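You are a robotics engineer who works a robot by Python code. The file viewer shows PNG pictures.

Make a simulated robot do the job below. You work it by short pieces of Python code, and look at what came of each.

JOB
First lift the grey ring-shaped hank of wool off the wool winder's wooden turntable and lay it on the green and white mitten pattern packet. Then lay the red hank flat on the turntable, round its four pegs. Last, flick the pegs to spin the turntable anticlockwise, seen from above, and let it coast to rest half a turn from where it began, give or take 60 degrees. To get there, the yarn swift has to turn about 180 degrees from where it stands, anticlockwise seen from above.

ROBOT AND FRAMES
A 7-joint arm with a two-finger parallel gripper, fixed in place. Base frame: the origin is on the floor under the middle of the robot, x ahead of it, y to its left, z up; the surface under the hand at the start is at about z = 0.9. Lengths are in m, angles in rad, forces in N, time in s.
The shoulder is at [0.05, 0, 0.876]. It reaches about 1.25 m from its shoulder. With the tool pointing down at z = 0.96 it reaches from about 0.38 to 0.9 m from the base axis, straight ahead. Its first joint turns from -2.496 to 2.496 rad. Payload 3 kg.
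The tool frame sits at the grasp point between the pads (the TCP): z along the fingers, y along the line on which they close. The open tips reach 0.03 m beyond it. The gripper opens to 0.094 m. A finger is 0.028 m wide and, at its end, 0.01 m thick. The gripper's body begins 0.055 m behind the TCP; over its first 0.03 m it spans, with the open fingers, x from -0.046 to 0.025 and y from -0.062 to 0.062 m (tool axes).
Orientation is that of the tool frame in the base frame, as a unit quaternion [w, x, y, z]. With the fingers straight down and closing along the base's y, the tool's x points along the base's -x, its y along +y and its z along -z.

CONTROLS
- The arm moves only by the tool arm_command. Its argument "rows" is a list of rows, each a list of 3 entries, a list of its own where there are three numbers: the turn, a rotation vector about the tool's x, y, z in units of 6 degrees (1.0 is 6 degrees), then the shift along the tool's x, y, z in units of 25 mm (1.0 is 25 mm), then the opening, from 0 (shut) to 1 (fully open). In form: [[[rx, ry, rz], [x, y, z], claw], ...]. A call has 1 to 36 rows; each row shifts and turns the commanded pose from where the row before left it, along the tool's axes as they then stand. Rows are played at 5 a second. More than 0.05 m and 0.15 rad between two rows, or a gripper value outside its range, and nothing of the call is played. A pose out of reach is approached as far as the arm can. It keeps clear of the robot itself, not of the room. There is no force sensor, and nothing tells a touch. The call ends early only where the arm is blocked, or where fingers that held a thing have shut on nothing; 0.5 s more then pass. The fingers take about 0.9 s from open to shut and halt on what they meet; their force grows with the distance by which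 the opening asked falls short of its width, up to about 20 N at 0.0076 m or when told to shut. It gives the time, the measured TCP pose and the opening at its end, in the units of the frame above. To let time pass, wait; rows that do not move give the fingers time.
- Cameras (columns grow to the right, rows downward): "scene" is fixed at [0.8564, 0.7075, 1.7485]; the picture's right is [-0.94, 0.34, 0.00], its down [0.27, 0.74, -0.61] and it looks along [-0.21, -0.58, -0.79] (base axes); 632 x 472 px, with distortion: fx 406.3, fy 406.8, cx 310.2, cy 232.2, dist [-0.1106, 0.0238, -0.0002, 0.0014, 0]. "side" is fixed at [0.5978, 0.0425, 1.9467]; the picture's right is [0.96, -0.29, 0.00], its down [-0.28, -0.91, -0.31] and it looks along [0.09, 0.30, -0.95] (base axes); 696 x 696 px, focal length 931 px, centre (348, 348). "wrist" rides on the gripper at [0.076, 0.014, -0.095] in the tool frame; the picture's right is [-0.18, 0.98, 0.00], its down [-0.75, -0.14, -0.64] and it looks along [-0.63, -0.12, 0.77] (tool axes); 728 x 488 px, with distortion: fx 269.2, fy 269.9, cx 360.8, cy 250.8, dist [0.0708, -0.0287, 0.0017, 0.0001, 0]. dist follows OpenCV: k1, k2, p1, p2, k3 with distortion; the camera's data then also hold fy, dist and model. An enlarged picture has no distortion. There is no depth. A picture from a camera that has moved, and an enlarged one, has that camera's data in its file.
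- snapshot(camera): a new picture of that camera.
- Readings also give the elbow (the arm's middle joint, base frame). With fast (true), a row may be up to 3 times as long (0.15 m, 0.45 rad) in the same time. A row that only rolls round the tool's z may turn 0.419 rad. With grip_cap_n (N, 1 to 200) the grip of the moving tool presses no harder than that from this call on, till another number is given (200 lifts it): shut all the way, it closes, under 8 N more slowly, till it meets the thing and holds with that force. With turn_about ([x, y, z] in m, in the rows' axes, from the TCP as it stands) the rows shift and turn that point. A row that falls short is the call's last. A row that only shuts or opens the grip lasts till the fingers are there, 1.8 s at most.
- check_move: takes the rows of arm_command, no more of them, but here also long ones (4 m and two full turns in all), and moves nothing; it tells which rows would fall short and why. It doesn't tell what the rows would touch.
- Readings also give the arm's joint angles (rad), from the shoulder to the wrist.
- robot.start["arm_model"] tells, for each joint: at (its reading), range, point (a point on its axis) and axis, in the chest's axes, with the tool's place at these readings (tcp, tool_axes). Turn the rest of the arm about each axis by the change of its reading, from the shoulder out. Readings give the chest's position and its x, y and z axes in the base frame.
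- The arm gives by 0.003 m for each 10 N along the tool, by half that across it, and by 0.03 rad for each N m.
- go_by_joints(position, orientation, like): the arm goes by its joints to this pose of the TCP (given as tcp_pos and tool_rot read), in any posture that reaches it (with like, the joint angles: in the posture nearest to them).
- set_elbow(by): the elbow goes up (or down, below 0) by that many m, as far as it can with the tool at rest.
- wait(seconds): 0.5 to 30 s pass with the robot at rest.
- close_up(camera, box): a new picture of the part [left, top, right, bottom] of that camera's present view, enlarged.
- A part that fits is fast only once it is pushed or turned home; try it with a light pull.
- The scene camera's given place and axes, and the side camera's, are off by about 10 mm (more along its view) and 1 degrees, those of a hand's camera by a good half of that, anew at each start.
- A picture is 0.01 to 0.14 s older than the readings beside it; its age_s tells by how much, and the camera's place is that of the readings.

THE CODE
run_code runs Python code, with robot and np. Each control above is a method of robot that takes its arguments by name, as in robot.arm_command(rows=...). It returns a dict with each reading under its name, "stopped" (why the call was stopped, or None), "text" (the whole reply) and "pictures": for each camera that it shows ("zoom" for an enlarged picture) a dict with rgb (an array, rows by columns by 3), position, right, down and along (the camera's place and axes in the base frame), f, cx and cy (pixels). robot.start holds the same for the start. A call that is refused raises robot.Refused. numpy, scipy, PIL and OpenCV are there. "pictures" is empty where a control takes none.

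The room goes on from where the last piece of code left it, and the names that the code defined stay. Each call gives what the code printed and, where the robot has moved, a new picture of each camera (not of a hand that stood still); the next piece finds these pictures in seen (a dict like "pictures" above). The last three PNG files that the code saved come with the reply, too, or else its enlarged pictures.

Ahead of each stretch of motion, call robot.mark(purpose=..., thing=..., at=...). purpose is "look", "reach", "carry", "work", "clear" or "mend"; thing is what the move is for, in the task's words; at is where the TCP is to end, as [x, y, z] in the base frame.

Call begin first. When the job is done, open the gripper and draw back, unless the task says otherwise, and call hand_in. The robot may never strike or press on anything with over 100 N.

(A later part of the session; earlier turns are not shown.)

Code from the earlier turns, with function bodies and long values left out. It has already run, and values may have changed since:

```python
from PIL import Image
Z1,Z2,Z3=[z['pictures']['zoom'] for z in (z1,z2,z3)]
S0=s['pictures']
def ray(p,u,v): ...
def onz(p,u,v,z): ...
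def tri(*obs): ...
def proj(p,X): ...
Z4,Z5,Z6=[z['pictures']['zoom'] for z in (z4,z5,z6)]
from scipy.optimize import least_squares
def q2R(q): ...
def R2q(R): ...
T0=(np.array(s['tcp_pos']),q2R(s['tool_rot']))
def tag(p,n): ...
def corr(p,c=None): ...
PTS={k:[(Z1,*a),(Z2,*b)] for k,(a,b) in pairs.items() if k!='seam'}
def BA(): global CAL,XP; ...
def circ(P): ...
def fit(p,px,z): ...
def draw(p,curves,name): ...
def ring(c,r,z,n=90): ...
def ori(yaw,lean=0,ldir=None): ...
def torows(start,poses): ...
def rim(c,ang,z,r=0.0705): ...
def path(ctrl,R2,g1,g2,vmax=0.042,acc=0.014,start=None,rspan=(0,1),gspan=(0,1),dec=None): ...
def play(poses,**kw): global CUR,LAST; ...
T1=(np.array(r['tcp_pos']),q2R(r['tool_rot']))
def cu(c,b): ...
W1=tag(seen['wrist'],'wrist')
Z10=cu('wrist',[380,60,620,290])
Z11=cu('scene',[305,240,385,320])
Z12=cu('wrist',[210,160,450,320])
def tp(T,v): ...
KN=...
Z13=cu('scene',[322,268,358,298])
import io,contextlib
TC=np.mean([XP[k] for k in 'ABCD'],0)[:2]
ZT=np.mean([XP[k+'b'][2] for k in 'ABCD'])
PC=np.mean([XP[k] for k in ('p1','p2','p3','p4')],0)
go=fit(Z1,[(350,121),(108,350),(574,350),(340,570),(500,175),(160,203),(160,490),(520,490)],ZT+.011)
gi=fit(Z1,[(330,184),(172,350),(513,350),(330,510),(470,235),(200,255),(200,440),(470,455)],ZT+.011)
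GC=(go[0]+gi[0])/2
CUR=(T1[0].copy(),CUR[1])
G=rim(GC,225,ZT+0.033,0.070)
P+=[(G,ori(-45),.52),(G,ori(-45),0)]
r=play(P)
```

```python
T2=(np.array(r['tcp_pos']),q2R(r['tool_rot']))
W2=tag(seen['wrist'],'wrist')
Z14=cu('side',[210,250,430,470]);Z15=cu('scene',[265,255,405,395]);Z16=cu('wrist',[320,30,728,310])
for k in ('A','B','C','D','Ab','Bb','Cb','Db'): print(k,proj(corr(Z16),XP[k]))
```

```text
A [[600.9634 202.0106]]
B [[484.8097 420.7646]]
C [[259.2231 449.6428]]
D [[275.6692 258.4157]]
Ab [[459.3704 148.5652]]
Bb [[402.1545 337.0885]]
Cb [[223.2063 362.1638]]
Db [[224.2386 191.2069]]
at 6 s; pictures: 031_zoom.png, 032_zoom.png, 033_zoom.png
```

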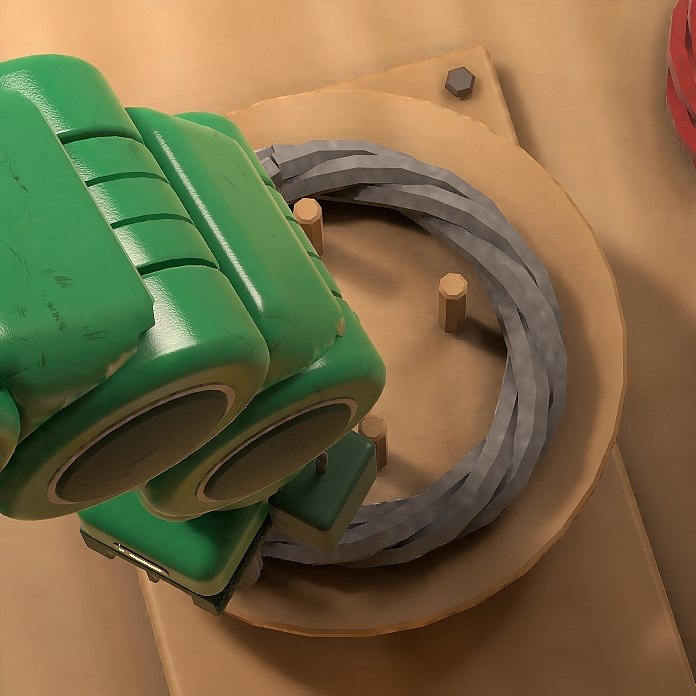

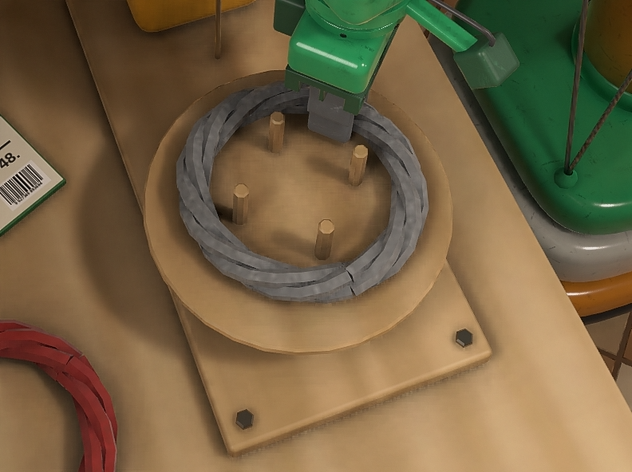

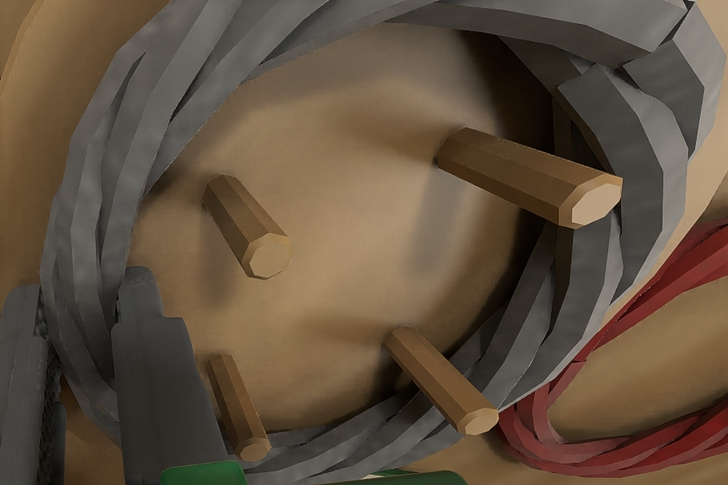

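```python
for k,uv in dict(A=(597,204),B=(478,422),C=(255,450),D=(270,260)).items(): PTS[k].append((Z16,*uv))
with contextlib.redirect_stdout(io.StringIO()): BA()
TC=np.mean([XP[k] for k in 'ABCD'],0)[:2];ZT=np.mean([XP[k+'b'][2] for k in 'ABCD']);PC=np.mean([XP[k] for k in ('p1','p2','p3','p4')],0)
print(TC,ZT,PC,XP['A'])
robot.mark(purpose='carry',thing='grey hank of wool',at=rim(PC,225,PC[2]+0.034,0.068).tolist())
P=path([G+[0.004,0.004,0.095]],ori(-45),0,0,vmax=0.025,acc=0.01)
r=play(P)
Z17=cu('scene',[265,235,405,375])
```

```text
[0.6595 0.3397] 0.9662344421535457 [0.867  0.1999 0.9055] [0.6593 0.3801 1.006 ]
7 rows time_s: 7.8
tcp_pos: [0.613, 0.2944, 1.093]
tool_rot: [0.001, 0.382, 0.924, 0.0]
width: 0.0147
joint angles: [0.024, 0.154, -0.358, 0.257, 0.627, 0.513, 1.108]
elbow: [0.3651, 0.2114, 1.4045]
joints allow a turn about the tool's z of: [1.745, -4.189]
chest position: [0.0001, -0.0002, 0.961]
chest axes: [[1.0, 0.0004, -0.0001], [-0.0004, 1.0, -0.0001], [0.0001, 0.0001, 1.0]] 
stopped None 
err [-0.0013 -0.0007 -0.0022] [-0.0439 -0.1059 -0.0776]
at 8 s; pictures: scene, wrist, side, 036_zoom.png
```

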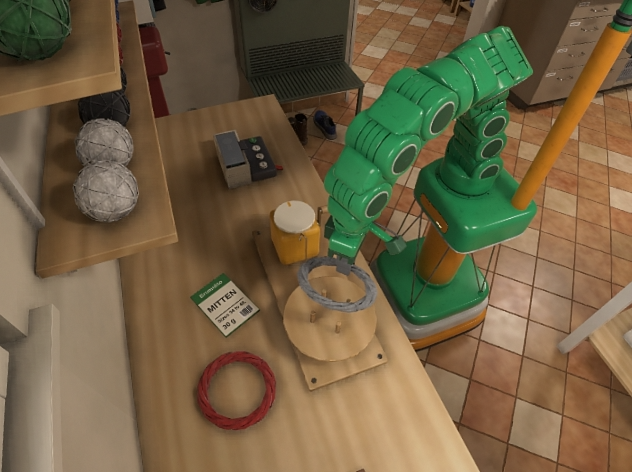

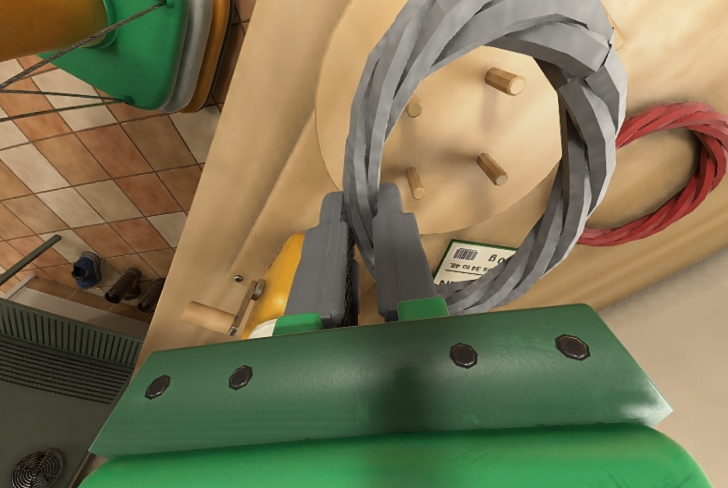

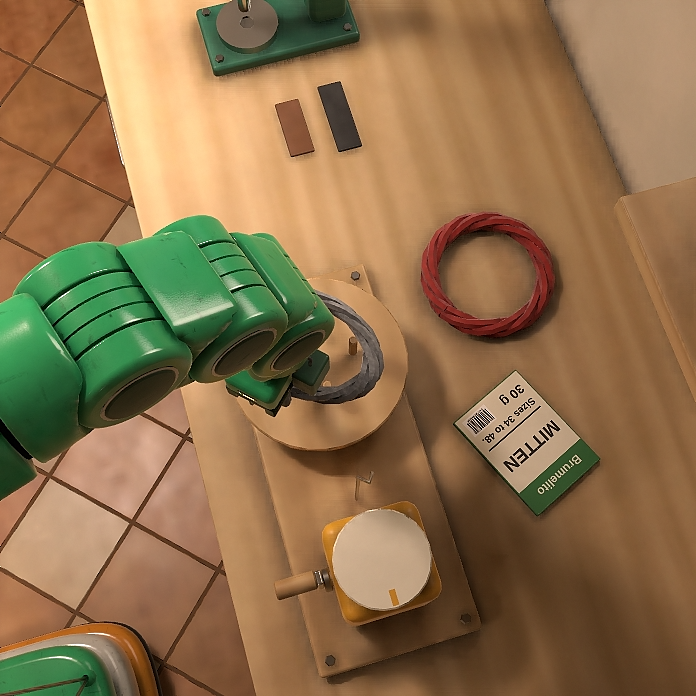

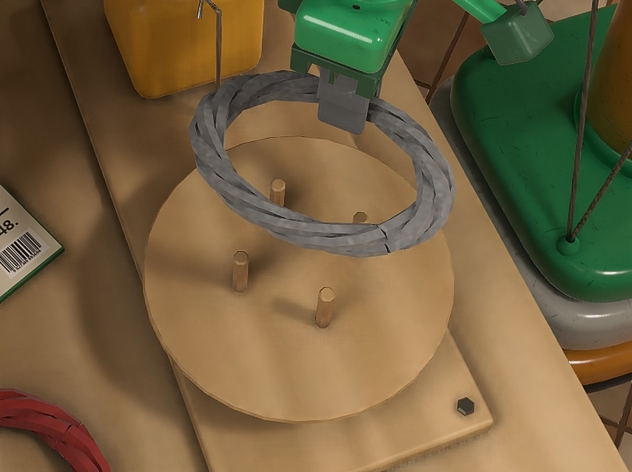

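```python
T3=(np.array(r['tcp_pos']),q2R(r['tool_rot']))
W3=tag(seen['wrist'],'wrist');SD3=tag(seen['side'],'side')
print('seam',tri((corr(Z17),384,238),(corr(W3),600,58)))
def fitloop(obs,c0,z0):
    t=np.linspace(0,2*np.pi,240)
    def curve(x):
        rr=x[2]+x[3]*np.cos(2*t)+x[4]*np.sin(2*t)
        return np.c_[x[0]+rr*np.cos(t),x[1]+rr*np.sin(t),x[5]+x[6]*np.cos(t)+x[7]*np.sin(t)+x[8]*np.cos(2*t)+x[9]*np.sin(2*t)]
    cs=[corr(p) for p,_ in obs]
    def res(x):
        C=curve(x);out=[(x[2]-0.069)*1,x[8]*.5,x[9]*.5]
        for q,(p,px) in zip(cs,obs):
            for u,v in px:
                o,d=ray(q,u,v);D=C-o;out.append(np.linalg.norm(D-np.outer(D@d,d),axis=1).min())
        return out
    o=least_squares(res,[c0[0],c0[1],.07,0,0,z0,0,0,0,0],diff_step=None);return o.x,curve(o.x),o.cost
x,C3,cost=fitloop([(Z17,[(285,86),(235,96),(208,135),(225,180),(270,216),(330,238),(384,238),(425,215),(436,180),(420,145),(385,118)]),
 (W3,[(360,200),(361,140),(385,70),(440,25),(520,18),(580,55),(592,120),(580,190),(540,255),(480,292)]),
 (SD3,[(335,305),(360,325),(374,358),(362,385),(335,395),(305,395)])],TC,1.06)
print(x,cost,'zmin',C3[:,2].min(),'centre rel tcp',x[:2]-T3[0][:2])
u=np.array([1,1,0])/2**.5;print(((C3-T3[0])@u).min(),((C3-T3[0])@u).max())
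Z18=cu('wrist',[290,130,470,330])
```

```text
seam (array([0.6354, 0.3899, 1.0797]), [0.0012, 0.0012])
[ 0.6464  0.3277  0.0586  0.0008 -0.0102  1.0706  0.0039  0.0015 -0.001
  0.0002] 7.272663294379012e-05 zmin 1.0656042260778096 centre rel tcp [0.0334 0.0333]
-0.0013164827708301297 0.09570081885647391
at 8 s; pictures: 038_zoom.png
```

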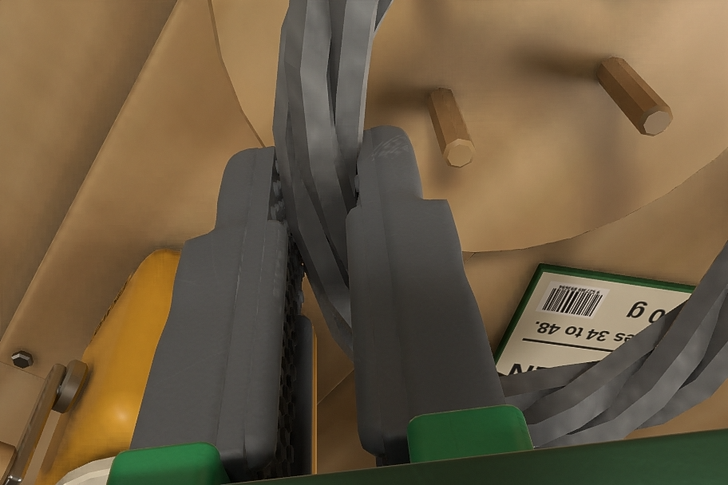

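```python
CUR=(CUR[0]+np.array([-0.0005,-0.0004,-0.0015]),CUR[1])
D=rim(PC,225,PC[2]+0.034,0.067)
robot.mark(purpose='carry',thing='grey hank of wool',at=D.tolist())
P=path([(0.72,0.28,1.10),(D[0],D[1],1.04),D],ori(-45),0,0,vmax=0.036,acc=0.012,dec=0.007)
r=play(P,grip_cap_n=8)
Z19=cu('scene',[165,235,305,375])
```

```text
14 rows time_s: 10.9
tcp_pos: [0.8221, 0.152, 0.9396]
tool_rot: [0.002, 0.383, 0.924, 0.0]
width: 0.0139
joint angles: [0.298, 0.37, -0.328, 0.091, 0.274, 0.527, 1.093]
elbow: [0.5705, 0.0713, 1.2438]
joints allow a turn about the tool's z of: [1.92, -4.189]
chest position: [0.0001, -0.0003, 0.961]
chest axes: [[1.0, 0.0004, -0.0001], [-0.0004, 1.0, 0.0], [0.0001, 0.0, 1.0]] 
stopped None 
err [ 0.0025 -0.0005  0.0001] [-0.0877 -0.2117  0.0282]
at 11 s; pictures: scene, wrist, side, 041_zoom.png
```

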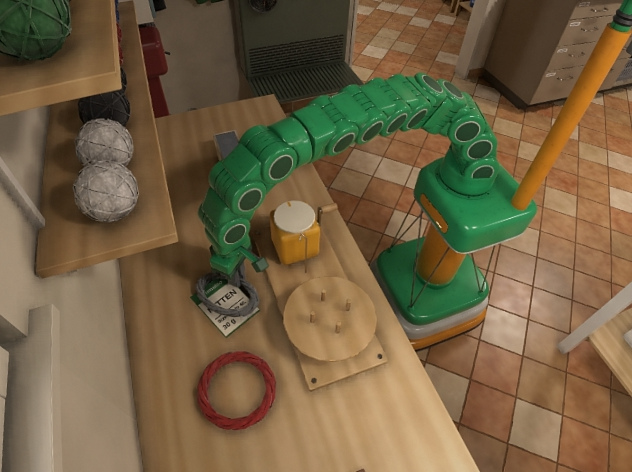

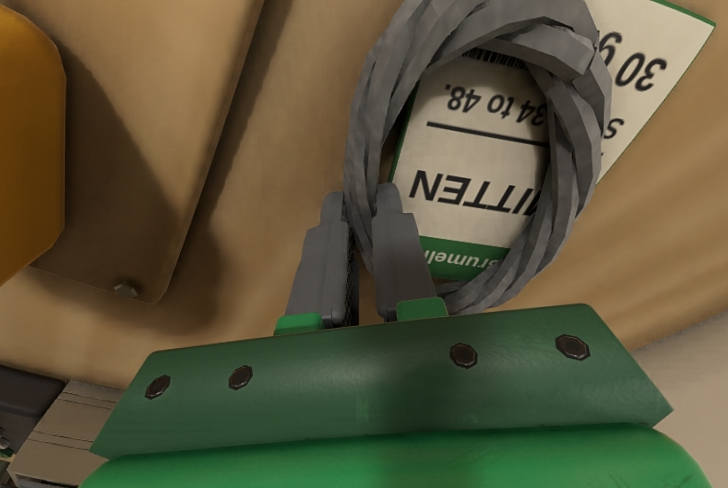

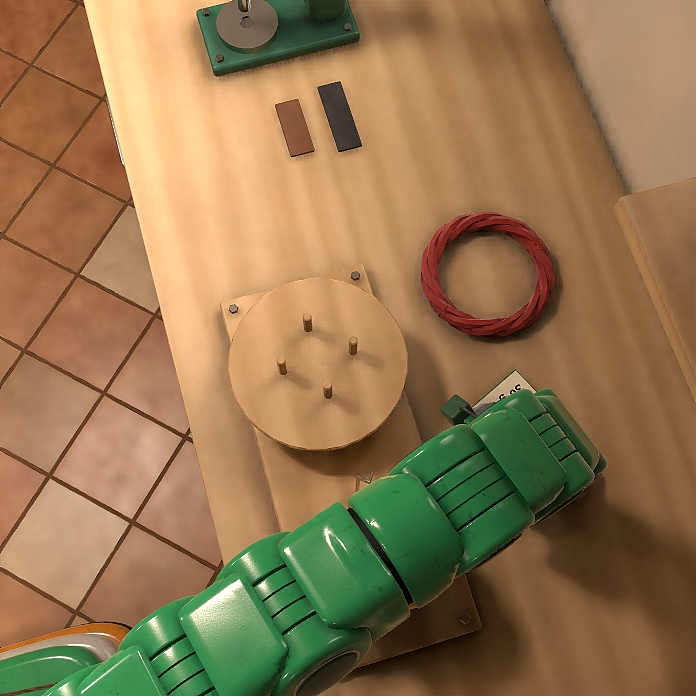

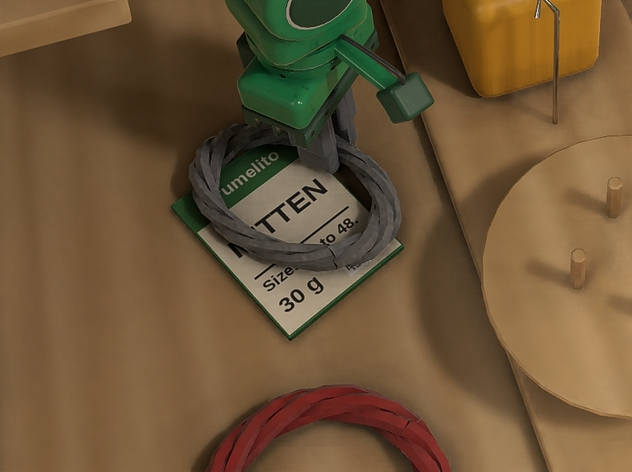

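```python
T4=(np.array(r['tcp_pos']),q2R(r['tool_rot']))
W4=tag(seen['wrist'],'wrist')
robot.mark(purpose='clear',thing='grey hank of wool',at=(D+[0,0,0.06]).tolist())
r=play([(CUR[0],CUR[1],0.026/0.094)])
ims=[r['pictures']['wrist']['rgb']] if 'wrist' in r['pictures'] else []
import time
for i in range(3):
    t0=time.time();q=robot.snapshot(camera='wrist');ims.append(q['pictures']['wrist']['rgb']);print(time.time()-t0,{k:v for k,v in q.items() if k!='pictures'})
Image.fromarray(np.hstack([a[:340,300:700] for a in ims])).save('rel.png')
```

```text
1 rows time_s: 11.7
tcp_pos: [0.8216, 0.1517, 0.9388]
tool_rot: [0.001, 0.383, 0.924, 0.001]
width: 0.0258
joint angles: [0.298, 0.368, -0.328, 0.093, 0.274, 0.525, 1.091]
elbow: [0.5705, 0.0713, 1.2438]
joints allow a turn about the tool's z of: [1.92, -4.189]
chest position: [0.0001, -0.0003, 0.961]
chest axes: [[1.0, 0.0004, -0.0001], [-0.0004, 1.0, 0.0], [0.0001, 0.0, 1.0]] 
stopped None 
err [ 0.002  -0.0008 -0.0007] [-0.1497 -0.062   0.0282]
1.3436973094940186 {'stopped': None, 'text': 'taken', 'taken': ''}
0.6027336120605469 {'stopped': None, 'text': 'taken', 'taken': ''}
0.627755880355835 {'stopped': None, 'text': 'taken', 'taken': ''}
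at 12 s; pictures: scene, wrist, side, rel.png
```

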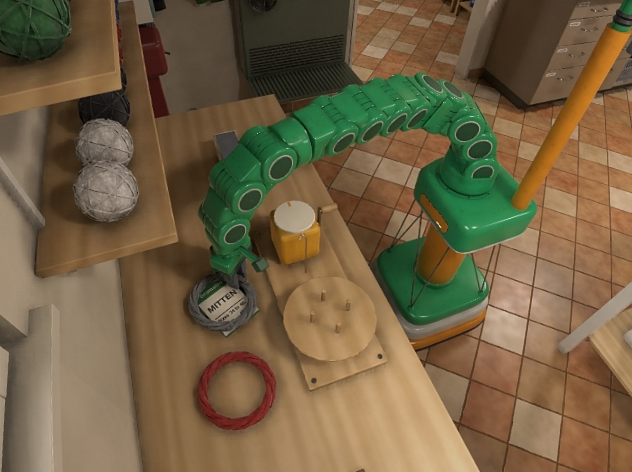

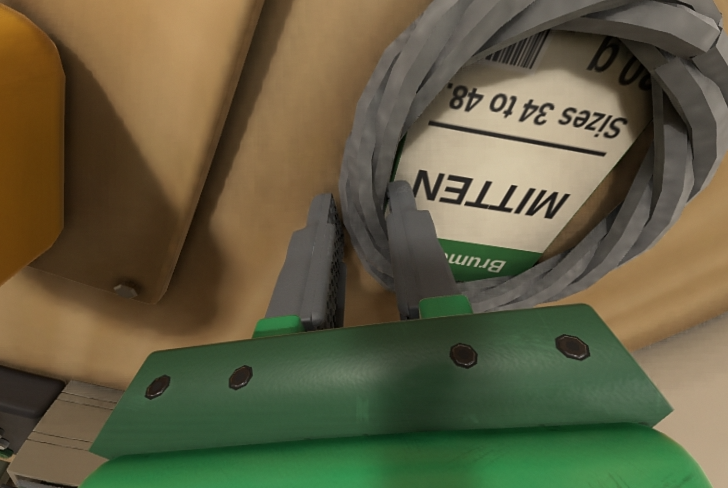

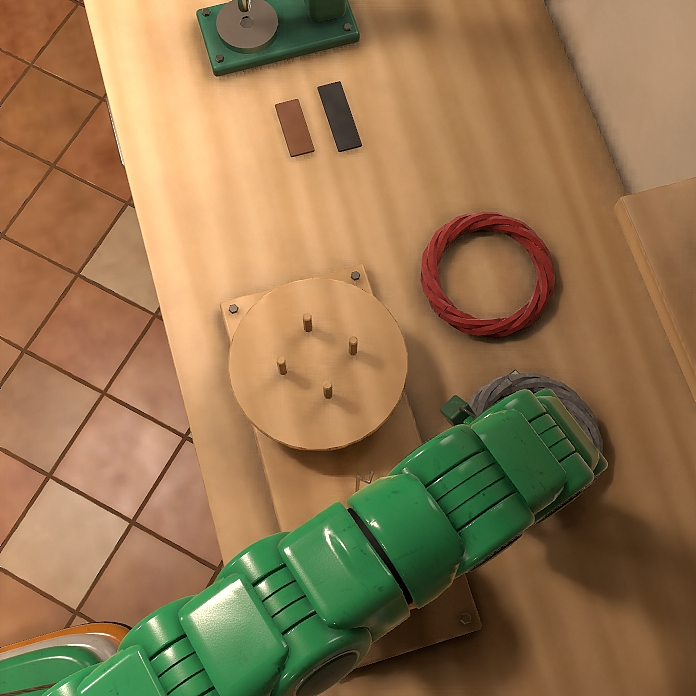

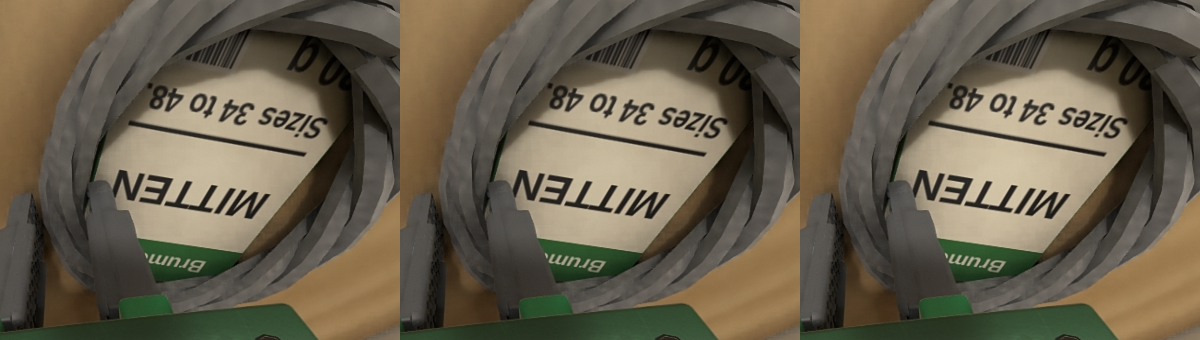

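```python
PTS['p1'].append((W4,716,22));PTS['bolt4'].append((W4,125,290))
print(proj(corr(W4),XP['p1']),proj(corr(W4),XP['bolt4']))
with contextlib.redirect_stdout(io.StringIO()): BA()
TC=np.mean([XP[k] for k in 'ABCD'],0)[:2];ZT=np.mean([XP[k+'b'][2] for k in 'ABCD']);PC=np.mean([XP[k] for k in ('p1','p2','p3','p4')],0)
print(TC,ZT,PC,XP['A'],XP['bolt4'])
zz=0.912
fs=[fit(Z4,[(340,68),(65,320),(612,340),(350,584),(530,140),(130,147),(130,485),(545,500)],zz),fit(Z4,[(330,143),(135,320),(537,330),(340,510),(480,205),(185,198),(185,440),(480,458)],zz),
fit(Z3,[(310,231),(196,345),(399,325),(285,439),(375,262),(225,270),(220,410),(365,405)],zz),fit(Z3,[(305,261),(223,340),(372,330),(290,408),(350,280),(245,287),(240,388),(345,385)],zz)]
print(fs);RC=np.mean([f[0] for f in fs],0);print(RC)
CUR=(np.array([0.8213,0.152,0.9392]),CUR[1])
for lean in (5,7,9):
    Rr=ori(-65,lean);GR=rim(RC,205,0.912,0.070)-Rr[:,2]*0.023
    P1=path([CUR[0]+[0,0,0.05],GR+[-0.005,-0.003,0.06],GR],Rr,.3,.4)
    Rp=ori(-45,lean);H=rim(TC,225,ZT+0.011+0.06,0.064)-Rp[:,2]*0.023
    P2=path([GR+[-0.01,-0.004,0.13],H],Rp,.2,.2,start=(GR,Rr))
    print(lean,GR,len(P1),len(P2),robot.check_move(rows=torows(CUR,P1+P2))['text'])
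```

```text
[[714.9646  31.4428]] [[135.7381 290.4733]]
[0.6593 0.3396] 0.966906956022268 [0.8649 0.2008 0.9063] [0.6593 0.3798 1.0061] [0.7339 0.0358 0.9221]
[(array([0.8895, 0.4075]), np.float64(0.08164679130900906)), (array([0.8881, 0.4062]), np.float64(0.05873370528317909)), (array([0.8875, 0.4053]), np.float64(0.08033004007366594)), (array([0.8887, 0.4072]), np.float64(0.057789268038393536))]
[0.8885 0.4065]
5 [0.8232 0.3761 0.9349] 10 10 every row is in reach
7 [0.8225 0.3758 0.9348] 10 10 every row is in reach
9 [0.8218 0.3754 0.9347] 10 10 every row is in reach
at 12 s; pictures: scene, wrist, side
```

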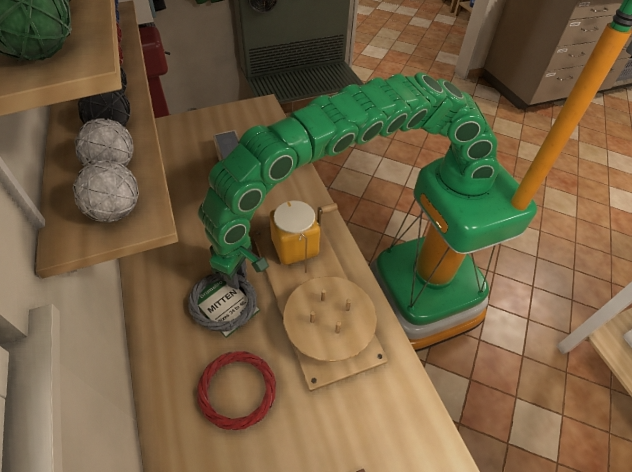

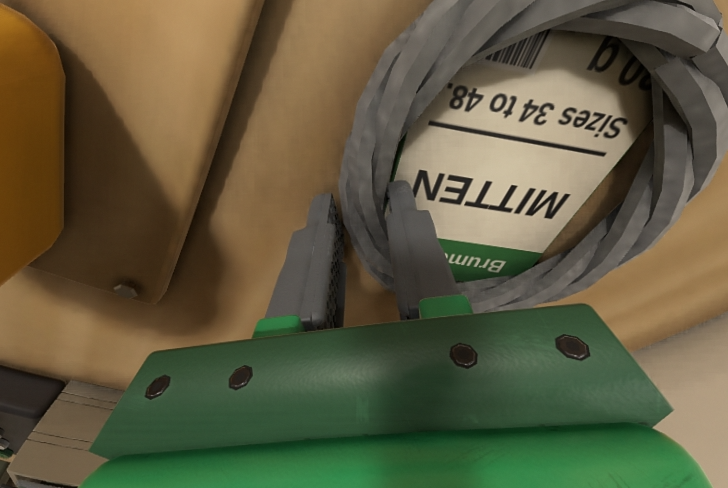

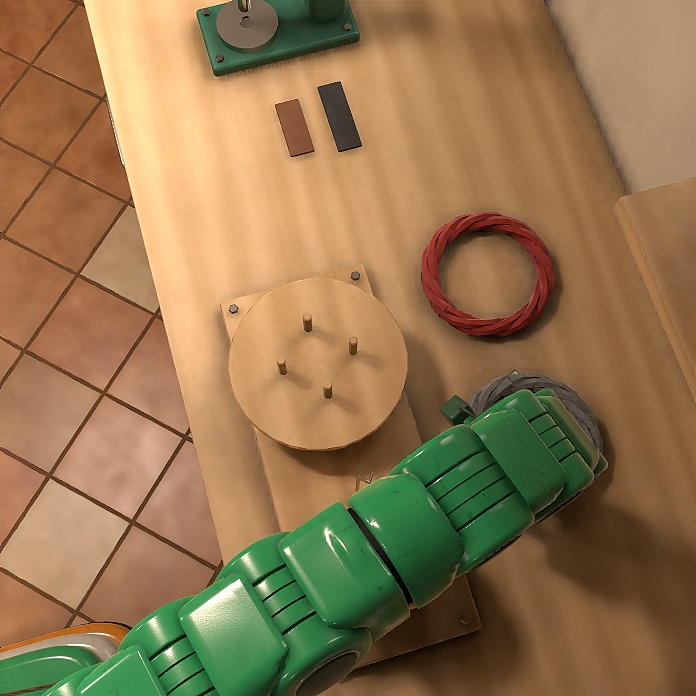

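```python
Z20=cu('wrist',[0,180,240,340])
W5=tag(robot.snapshot(camera='wrist')['pictures']['wrist'],'wrist')
for W,T in ((S0['wrist'],T0),(W1,T1),(W2,T2),(W3,T3),(W4,T4),(W5,(np.array(r['tcp_pos']),q2R(r['tool_rot'])))):
    print(T[1].T@(W['position']-T[0]),T[1].T@W['along'],T[1].T@W['right'])
print(proj(corr(Z20),XP['bolt4']))
BA()
Image.fromarray(W3['rgb'][40:330,200:560]).resize((1080,870),Image.LANCZOS).save('w3.png')
```

```text
[ 0.0755  0.0136 -0.0945] [-0.6299 -0.1182  0.7676] [-0.1856  0.9826 -0.001 ]
[ 0.0737  0.0154 -0.0928] [-0.6307 -0.1159  0.7674] [-0.1826  0.9832 -0.0016]
[ 0.0744  0.0146 -0.0939] [-0.6307 -0.1205  0.7666] [-0.1859  0.9826  0.0016]
[ 0.0743  0.0159 -0.0943] [-0.6313 -0.118   0.7665] [-0.1846  0.9828 -0.0008]
[ 0.0754  0.0143 -0.0946] [-0.6296 -0.1183  0.7679] [-0.1846  0.9828  0.0001]
[ 0.0756  0.0155 -0.0927] [-0.6315 -0.1174  0.7664] [-0.1828  0.9831 -0.0001]
[[379.0647 343.2466]]
big B wrist [ 2.6457 -0.7995]
big bolt3 wrist [3.1682 0.7242]
big bolt4 wrist [3.1385 0.687 ]
kn scene [-2.3757  1.1925]
kn scene [-0.5137  1.185 ]
kn wrist [-0.6123 -0.4734]
kn wrist [1.7167 0.9494]
kn wrist [-2.7462 -0.5154]
kn scene [1.6046 0.004 ]
[[ 0.001   0.0079 -0.0023  0.005   0.0037 -0.0115]
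 [ 0.0032 -0.0108  0.0107  0.0116  0.0155 -0.007 ]
 [-0.0039 -0.0004  0.0027 -0.0008  0.0018 -0.0005]] 29.602836672425894
A [0.6593 0.3798 1.0061] [0.0005 0.0005 0.0009]
B [0.6993 0.3398 1.0056] [0.0005 0.0005 0.0009]
C [0.6591 0.2995 1.0059] [0.0005 0.0005 0.0009]
D [0.6193 0.3393 1.0057] [0.0004 0.0005 0.001 ]
Ab [0.659  0.3794 0.9671] [0.0005 0.0005 0.0012]
Bb [0.6995 0.3397 0.9671] [0.0006 0.0006 0.0011]
Cb [0.6591 0.2996 0.9668] [0.0006 0.0007 0.0013]
Db [0.6189 0.3396 0.9666] [0.0005 0.0006 0.0012]
boltL [0.5844 0.4445 0.9214] [0.0007 0.0008 0.0014]
boltR [0.7341 0.4448 0.9216] [0.0008 0.0008 0.0014]
p1 [0.8808 0.2844 0.9066] [0.0009 0.0007 0.0013]
p2 [0.7926 0.2444 0.9063] [0.0012 0.0013 0.0017]
p3 [0.8483 0.1174 0.9061] [0.0013 0.0015 0.0017]
p4 [0.9381 0.157  0.906 ] [0.0014 0.0015 0.0017]
bolt3 [0.585  0.0349 0.9203] [0.0006 0.001  0.0012]
bolt4 [0.7339 0.0358 0.9221] [0.0007 0.0011 0.0012]
mark [0.6595 0.0722 1.0407] [0.0006 0.0009 0.0012]
wirebase [0.6596 0.1889 0.9167] [0.0005 0.0008 0.0014]
wiretop [0.6592 0.1901 1.0508] [0.0006 0.0009 0.0013]
b1 [ 0.6555 -0.3115  0.9402] [0.0014 0.0012 0.0024]
b2 [ 0.6556 -0.2713  0.9395] [0.0014 0.001  0.0022]
b3 [ 0.6555 -0.2315  0.9394] [0.0013 0.0009 0.0021]
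b4 [ 0.6552 -0.191   0.9395] [0.0012 0.0009 0.002 ]
shelf [0.8985 0.3002 1.2962] [0.0017 0.0018 0.0029]
at 12 s; pictures: w3.png
```

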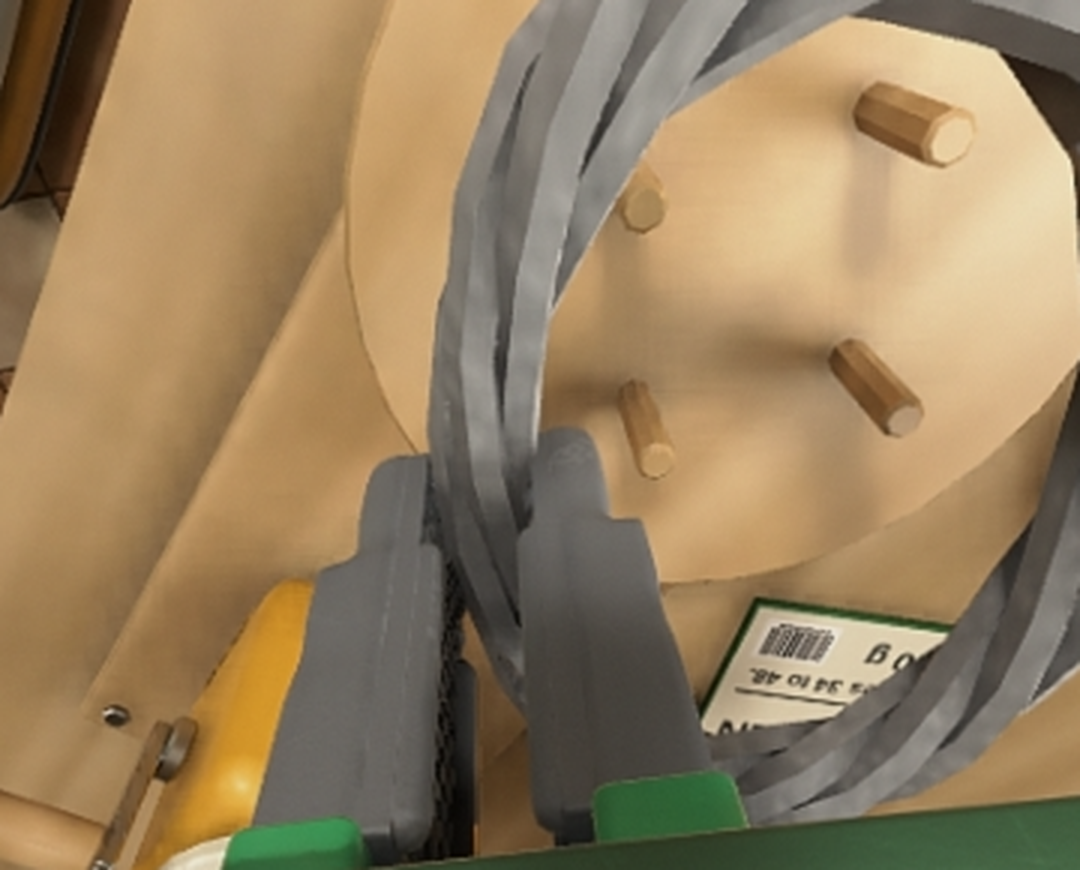

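```python
LEAN=6
Rr=ori(-65,LEAN);GR=rim(RC,205,0.9125,0.070)-Rr[:,2]*0.023
robot.mark(purpose='reach',thing='red hank of wool',at=GR.tolist())
HV=GR-Rr[:,2]*0.035
P=[(CUR[0],CUR[1],0.42)]+path([CUR[0]+[0,0,0.065],(0.812,0.27,1.01),HV-Rr[:,2]*0.03,HV],Rr,.42,.42,vmax=0.04,acc=0.012,rspan=(0.15,0.8))
r=play(P)
T5=(np.array(r['tcp_pos']),q2R(r['tool_rot']))
Z21=cu('scene',[180,300,300,440])
```

```text
12 rows time_s: 14.8
tcp_pos: [0.8203, 0.3739, 0.9702]
tool_rot: [0.028, 0.538, 0.841, 0.044]
width: 0.0399
joint angles: [-0.187, 0.429, -0.175, 0.007, 0.086, 0.569, 1.681]
elbow: [0.5645, 0.2242, 1.2192]
joints allow a turn about the tool's z of: [1.571, -4.712]
chest position: [0.0001, -0.0002, 0.961]
chest axes: [[1.0, 0.0004, -0.0001], [-0.0004, 1.0, -0.0001], [0.0001, 0.0001, 1.0]] 
stopped None 
err [ 0.0008 -0.0005  0.    ] [ 0.0193 -0.0083  0.2149]
at 15 s; pictures: scene, wrist, side, 057_zoom.png
```

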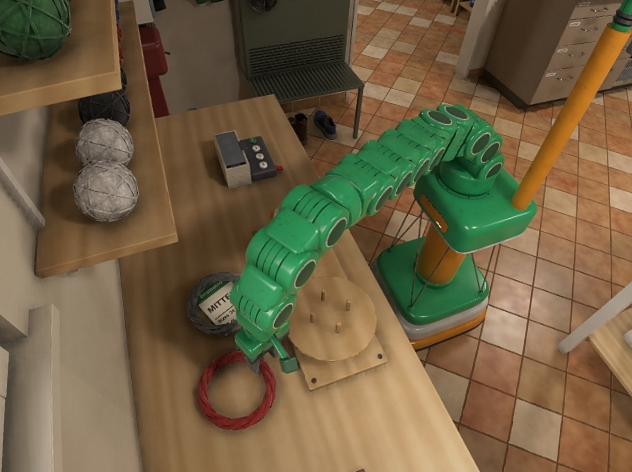

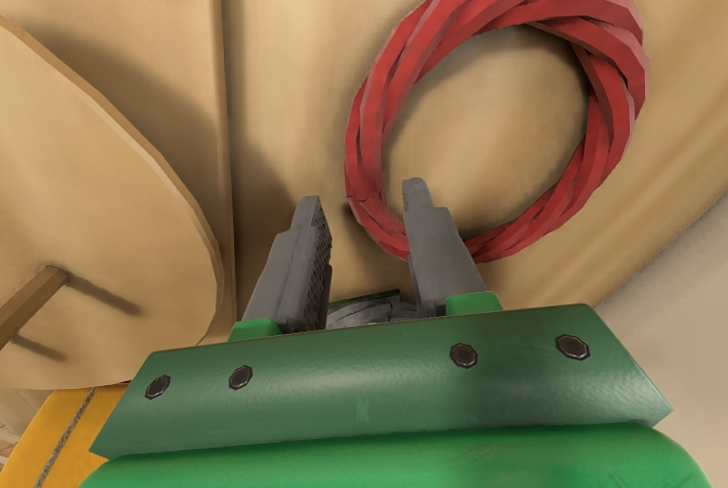

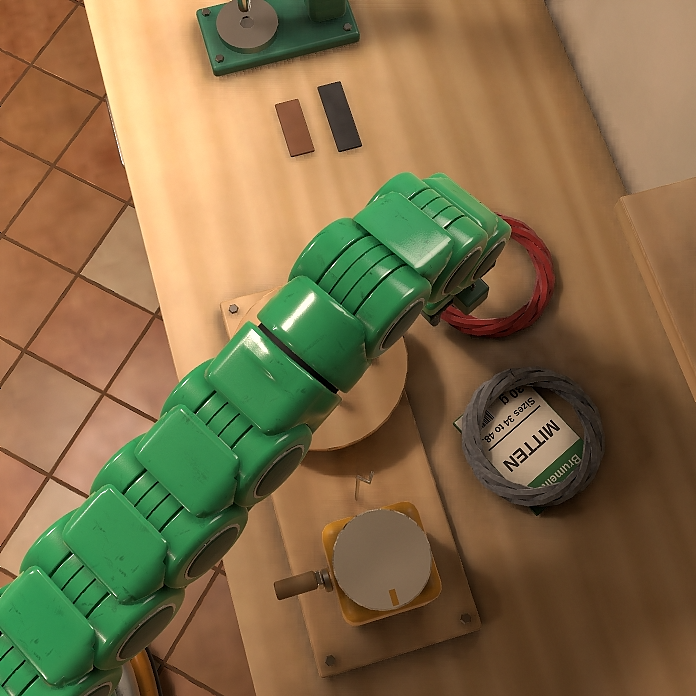

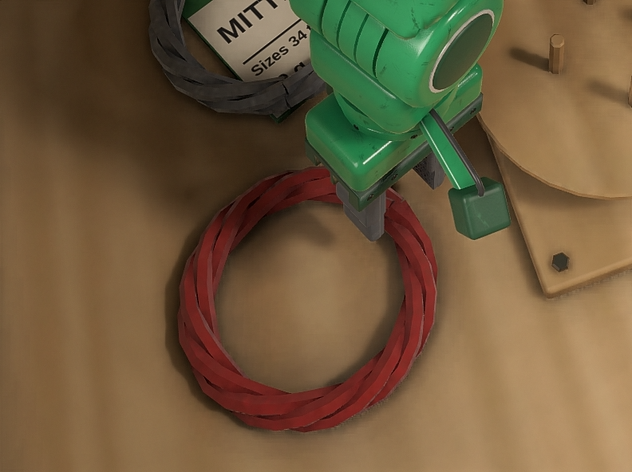

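```python
W6=tag(seen['wrist'],'wrist')
def fittorus(obs,x0,R=None):
    cs=[corr(p) for p,_ in obs]
    def res(x):
        C=ring(x[:2],x[3],x[2],720);out=[(x[3]-0.0697)*3,(x[4]-0.011)]
        for q,(p,px) in zip(cs,obs):
            for u,v in px:
                o,d=ray(q,u,v);D=C-o;out.append(np.linalg.norm(D-np.outer(D@d,d),axis=1).min()-x[4])
        return out
    o=least_squares(res,list(x0)+[0.07,0.011]);return o.x,np.std(o.fun)
px=[(345,170),(347,130),(360,85),(390,38),(422,2),(640,20),(649,70),(640,115),(615,170),(570,218),(520,250),(385,250),(355,215),
(383,170),(390,125),(415,82),(460,42),(520,24),(570,45),(589,90),(580,145),(550,190),(500,227)]
print(fittorus([(W6,px)],[*RC,0.912]),RC)
print(proj(corr(W6),XP['Bb']),proj(corr(W6),XP['p1']))
pxg=[(339,150),(345,105),(365,55),(405,10),(620,45),(624,90),(612,140),(585,185),(540,222),(500,240),(385,237),(352,200),(373,150),(385,105),(420,60),(490,30),(550,55),(570,110),(550,165),(395,210)]
print(fittorus([(W1,pxg)],[*TC,0.977]))
```

```text
(array([0.8871, 0.4056, 0.9141, 0.0697, 0.0106]), np.float64(0.0005120129886608186)) [0.8885 0.4065]
[[ 58.032  270.7528]] [[399.4971 292.1146]]
(array([0.659 , 0.3399, 0.9803, 0.0697, 0.0109]), np.float64(0.000808247998050937))
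at 15 s; pictures: none, as the robot has not moved
```

```python
RC=np.array([0.8875,0.4059])
GR=rim(RC,205,0.914,0.0697)-Rr[:,2]*0.0215
P=path([GR],Rr,.42,.38,vmax=0.02,acc=0.009)
P+=[(GR,Rr,.38),(GR,Rr,0.0168/0.094)]
r=play(P)
T6=(np.array(r['tcp_pos']),q2R(r['tool_rot']))
Z22=cu('scene',[180,300,300,440])
```

```text
6 rows time_s: 16.9
tcp_pos: [0.8226, 0.3755, 0.9346]
tool_rot: [0.028, 0.538, 0.841, 0.042]
width: 0.023
joint angles: [-0.185, 0.433, -0.176, 0.024, 0.082, 0.543, 1.679]
elbow: [0.568, 0.227, 1.2028]
joints allow a turn about the tool's z of: [1.396, -4.712]
chest position: [0.0001, -0.0002, 0.961]
chest axes: [[1.0, 0.0004, -0.0001], [-0.0004, 1.0, -0.0001], [0.0001, 0.0001, 1.0]] 
stopped None 
err [ 0.0003  0.     -0.0008] [ 0.2123 -0.1313  0.2084]
at 17 s; pictures: scene, wrist, side, 061_zoom.png
```

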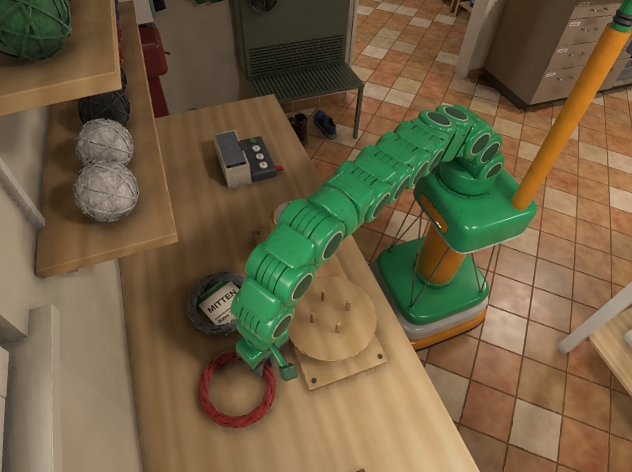

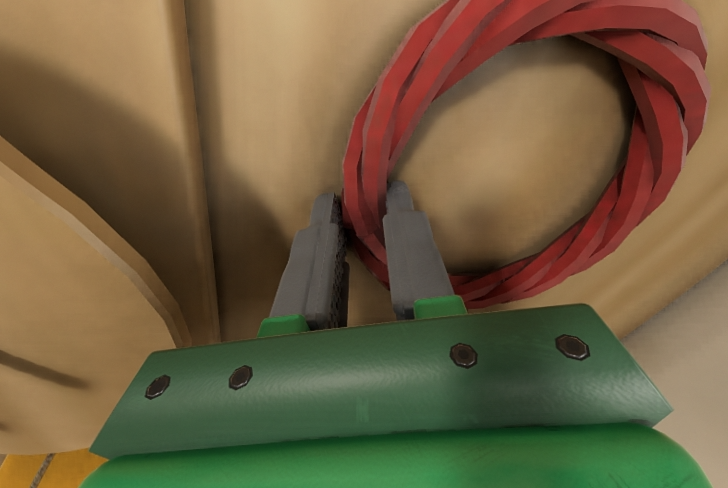

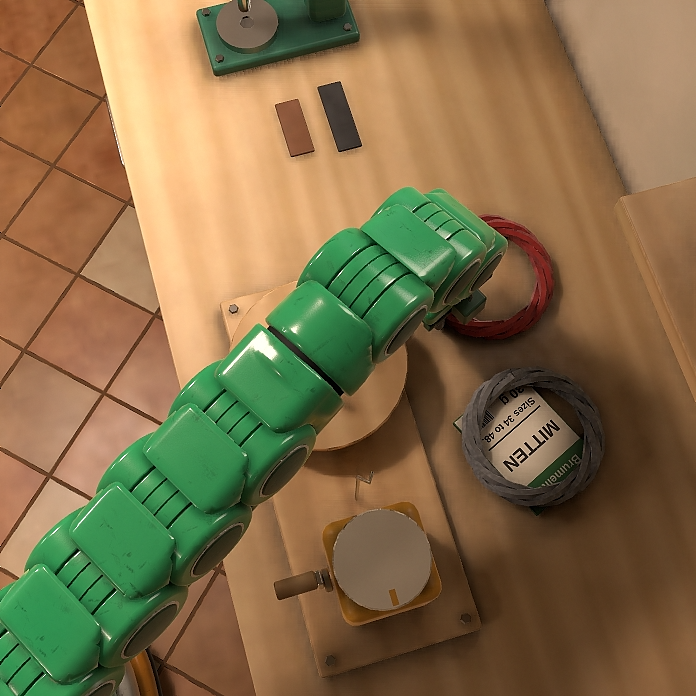

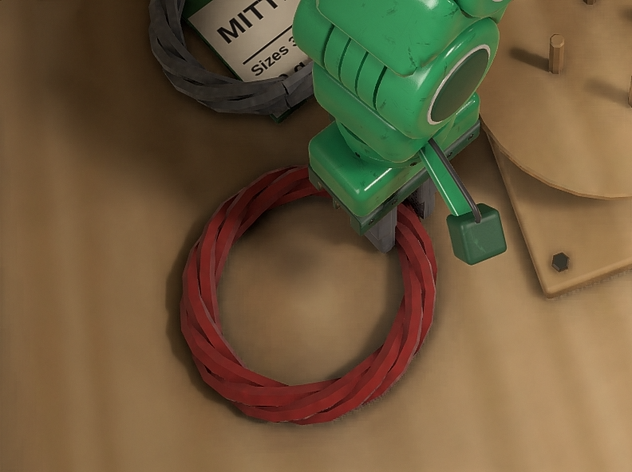

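```python
Rp=ori(-45,LEAN)
DP=rim(TC,225,0.980,0.064)-Rp[:,2]*0.0215
H=DP+[0,0,0.062]
robot.mark(purpose='carry',thing='red hank of wool',at=DP.tolist())
g=0.0168/0.094
P=path([GR+[-0.008,-0.003,0.075],(0.75,0.345,1.085),H+[0.02,0.008,0.02],H],Rp,g,g,vmax=0.032,acc=0.008,rspan=(0.25,0.9))
print(np.array([p[0] for p in P]))
r=play(P)
T7=(np.array(r['tcp_pos']),q2R(r['tool_rot']))
Z23=cu('scene',[265,235,405,375])
```

```text
[[0.8218 0.3753 0.9398]
 [0.8202 0.3747 0.9518]
 [0.8166 0.3732 0.9715]
 [0.8093 0.3702 0.9981]
 [0.7967 0.365  1.0266]
 [0.7788 0.3573 1.0514]
 [0.7551 0.3476 1.0698]
 [0.7275 0.3367 1.0805]
 [0.6982 0.3255 1.0841]
 [0.6687 0.3144 1.083 ]
 [0.643  0.3046 1.0788]
 [0.6253 0.2978 1.0724]
 [0.6156 0.294  1.0662]
 [0.6124 0.2927 1.0634]]
14 rows time_s: 20.0
tcp_pos: [0.6109, 0.2948, 1.0626]
tool_rot: [0.019, 0.382, 0.923, 0.048]
width: 0.0189
joint angles: [-0.284, 0.155, -0.159, 0.344, 0.342, 0.4, 1.117]
elbow: [0.3644, 0.192, 1.4223]
joints allow a turn about the tool's z of: [1.92, -4.538]
chest position: [0.0001, -0.0002, 0.961]
chest axes: [[1.0, 0.0004, -0.0001], [-0.0004, 1.0, -0.0001], [0.0001, 0.0001, 1.0]] 
stopped None 
err [-0.0015  0.0021 -0.0008] [ 0.084   0.095  -0.0288]
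at 20 s; pictures: scene, wrist, side, 065_zoom.png
```

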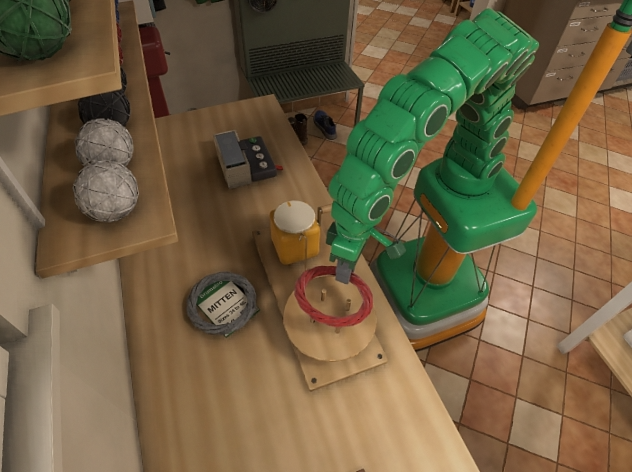

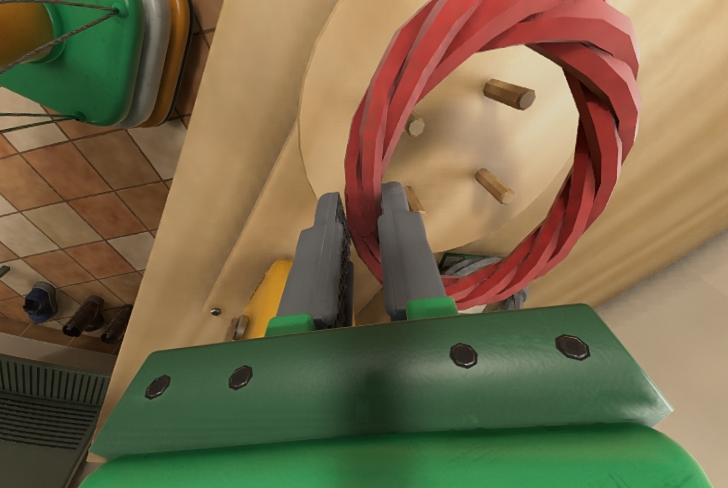

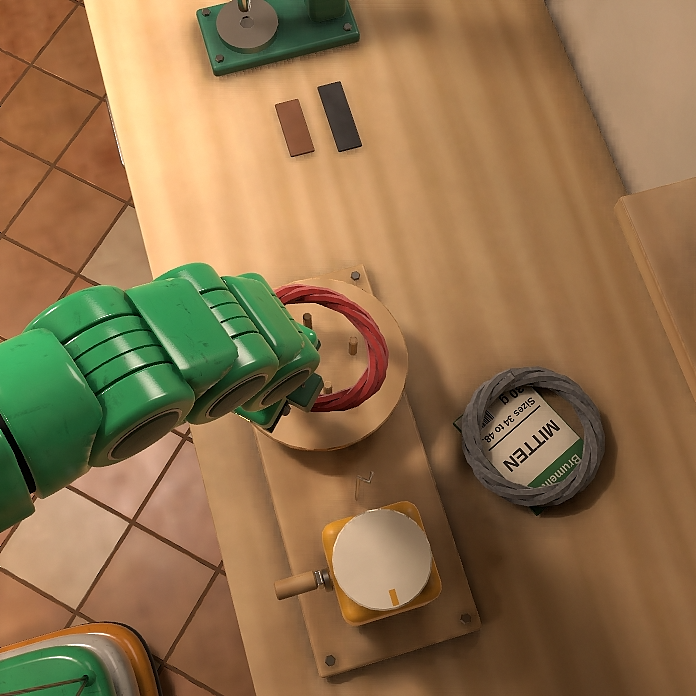

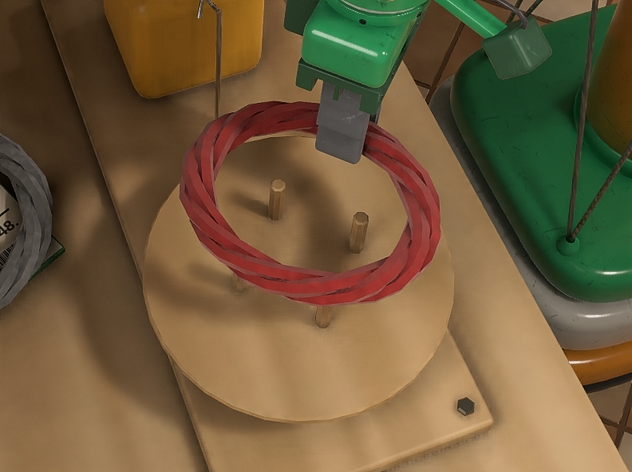

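```python
W7=tag(seen['wrist'],'wrist');SD7=tag(seen['side'],'side')
x,C7,cost=fitloop([(Z23,[(295,116),(250,122),(212,146),(197,185),(212,232),(255,268),(320,289),(380,280),(417,248),(424,210),(410,172),(380,143)]),
 (W7,[(363,190),(368,130),(392,72),(440,26),(520,15),(580,32),(605,85),(603,150),(572,220),(525,265),(480,287)]),
 (SD7,[(290,294),(320,296),(350,310),(371,332),(379,360),(368,388),(345,400),(322,403)])],TC,1.04)
print(x,cost,'z',C7[:,2].min(),C7[:,2].max(),'centre-TC',x[:2]-TC)
for k in 'ABCD': print(k,np.linalg.norm(C7[:,:2]-XP[k][:2],axis=1).min()-0.016)
print(C7[::30])
for k,uv in dict(A=(527,100),B=(508,197),D=(417,128)).items(): print(k,onz(corr(W7),*uv,1.006)-XP[k])
```

```text
[ 0.653   0.333   0.0631  0.001  -0.0068  1.0387  0.001  -0.0005 -0.0002
  0.001 ] 3.2590047577955e-05 z 1.0366763512413506 1.0401016750829675 centre-TC [-0.0063 -0.0066]
A -0.003206824024036062
B -0.0011554341884854012
C 0.013250242525348465
D 0.015162904171580761
[[0.7171 0.333  1.0395]
 [0.6926 0.3729 1.0401]
 [0.6525 0.3952 1.0385]
 [0.603  0.382  1.0367]
 [0.589  0.3322 1.0375]
 [0.6138 0.2926 1.0393]
 [0.6542 0.2707 1.0394]
 [0.7036 0.2847 1.0388]]
A [ 0.0002 -0.0001 -0.0001]
B [-0.0002  0.0003  0.0004]
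D [ 0.0007 -0.      0.0003]
at 20 s; pictures: none, as the robot has not moved
```

```python
CUR=(np.array([0.6115,0.2940,1.0629]),CUR[1])
sh=np.array([0.0063,0.0066,0])
DP=CUR[0]+sh+[0,0,-0.0595]
robot.mark(purpose='carry',thing='red hank of wool',at=DP.tolist())
P=path([CUR[0]+sh+[0,0,-0.006],CUR[0]+sh+[0,0,-0.025],DP],Rp,g,g,vmax=0.014,acc=0.006)
out=-np.array([1,1,0])/2**.5
g2=0.0265/0.094
P+=[(DP+out*0.003,Rp,g2),(DP+out*0.008,Rp,g2),(DP+out*0.0135,Rp,g2)]
r=play(P)
Z24=cu('scene',[265,255,405,395])
```

```text
10 rows time_s: 22.6
tcp_pos: [0.6087, 0.2911, 1.0039]
tool_rot: [0.019, 0.382, 0.923, 0.049]
width: 0.0262
joint angles: [-0.309, 0.168, -0.154, 0.377, 0.354, 0.344, 1.089]
elbow: [0.3814, 0.1978, 1.3956]
joints allow a turn about the tool's z of: [2.094, -4.538]
chest position: [0.0001, -0.0002, 0.961]
chest axes: [[1.0, 0.0004, -0.0001], [-0.0004, 1.0, -0.0001], [0.0001, 0.0001, 1.0]] 
stopped None 
err [0.0004 0.     0.0005] [-0.0217  0.1388 -0.0265]
at 23 s; pictures: scene, wrist, side, 069_zoom.png
```

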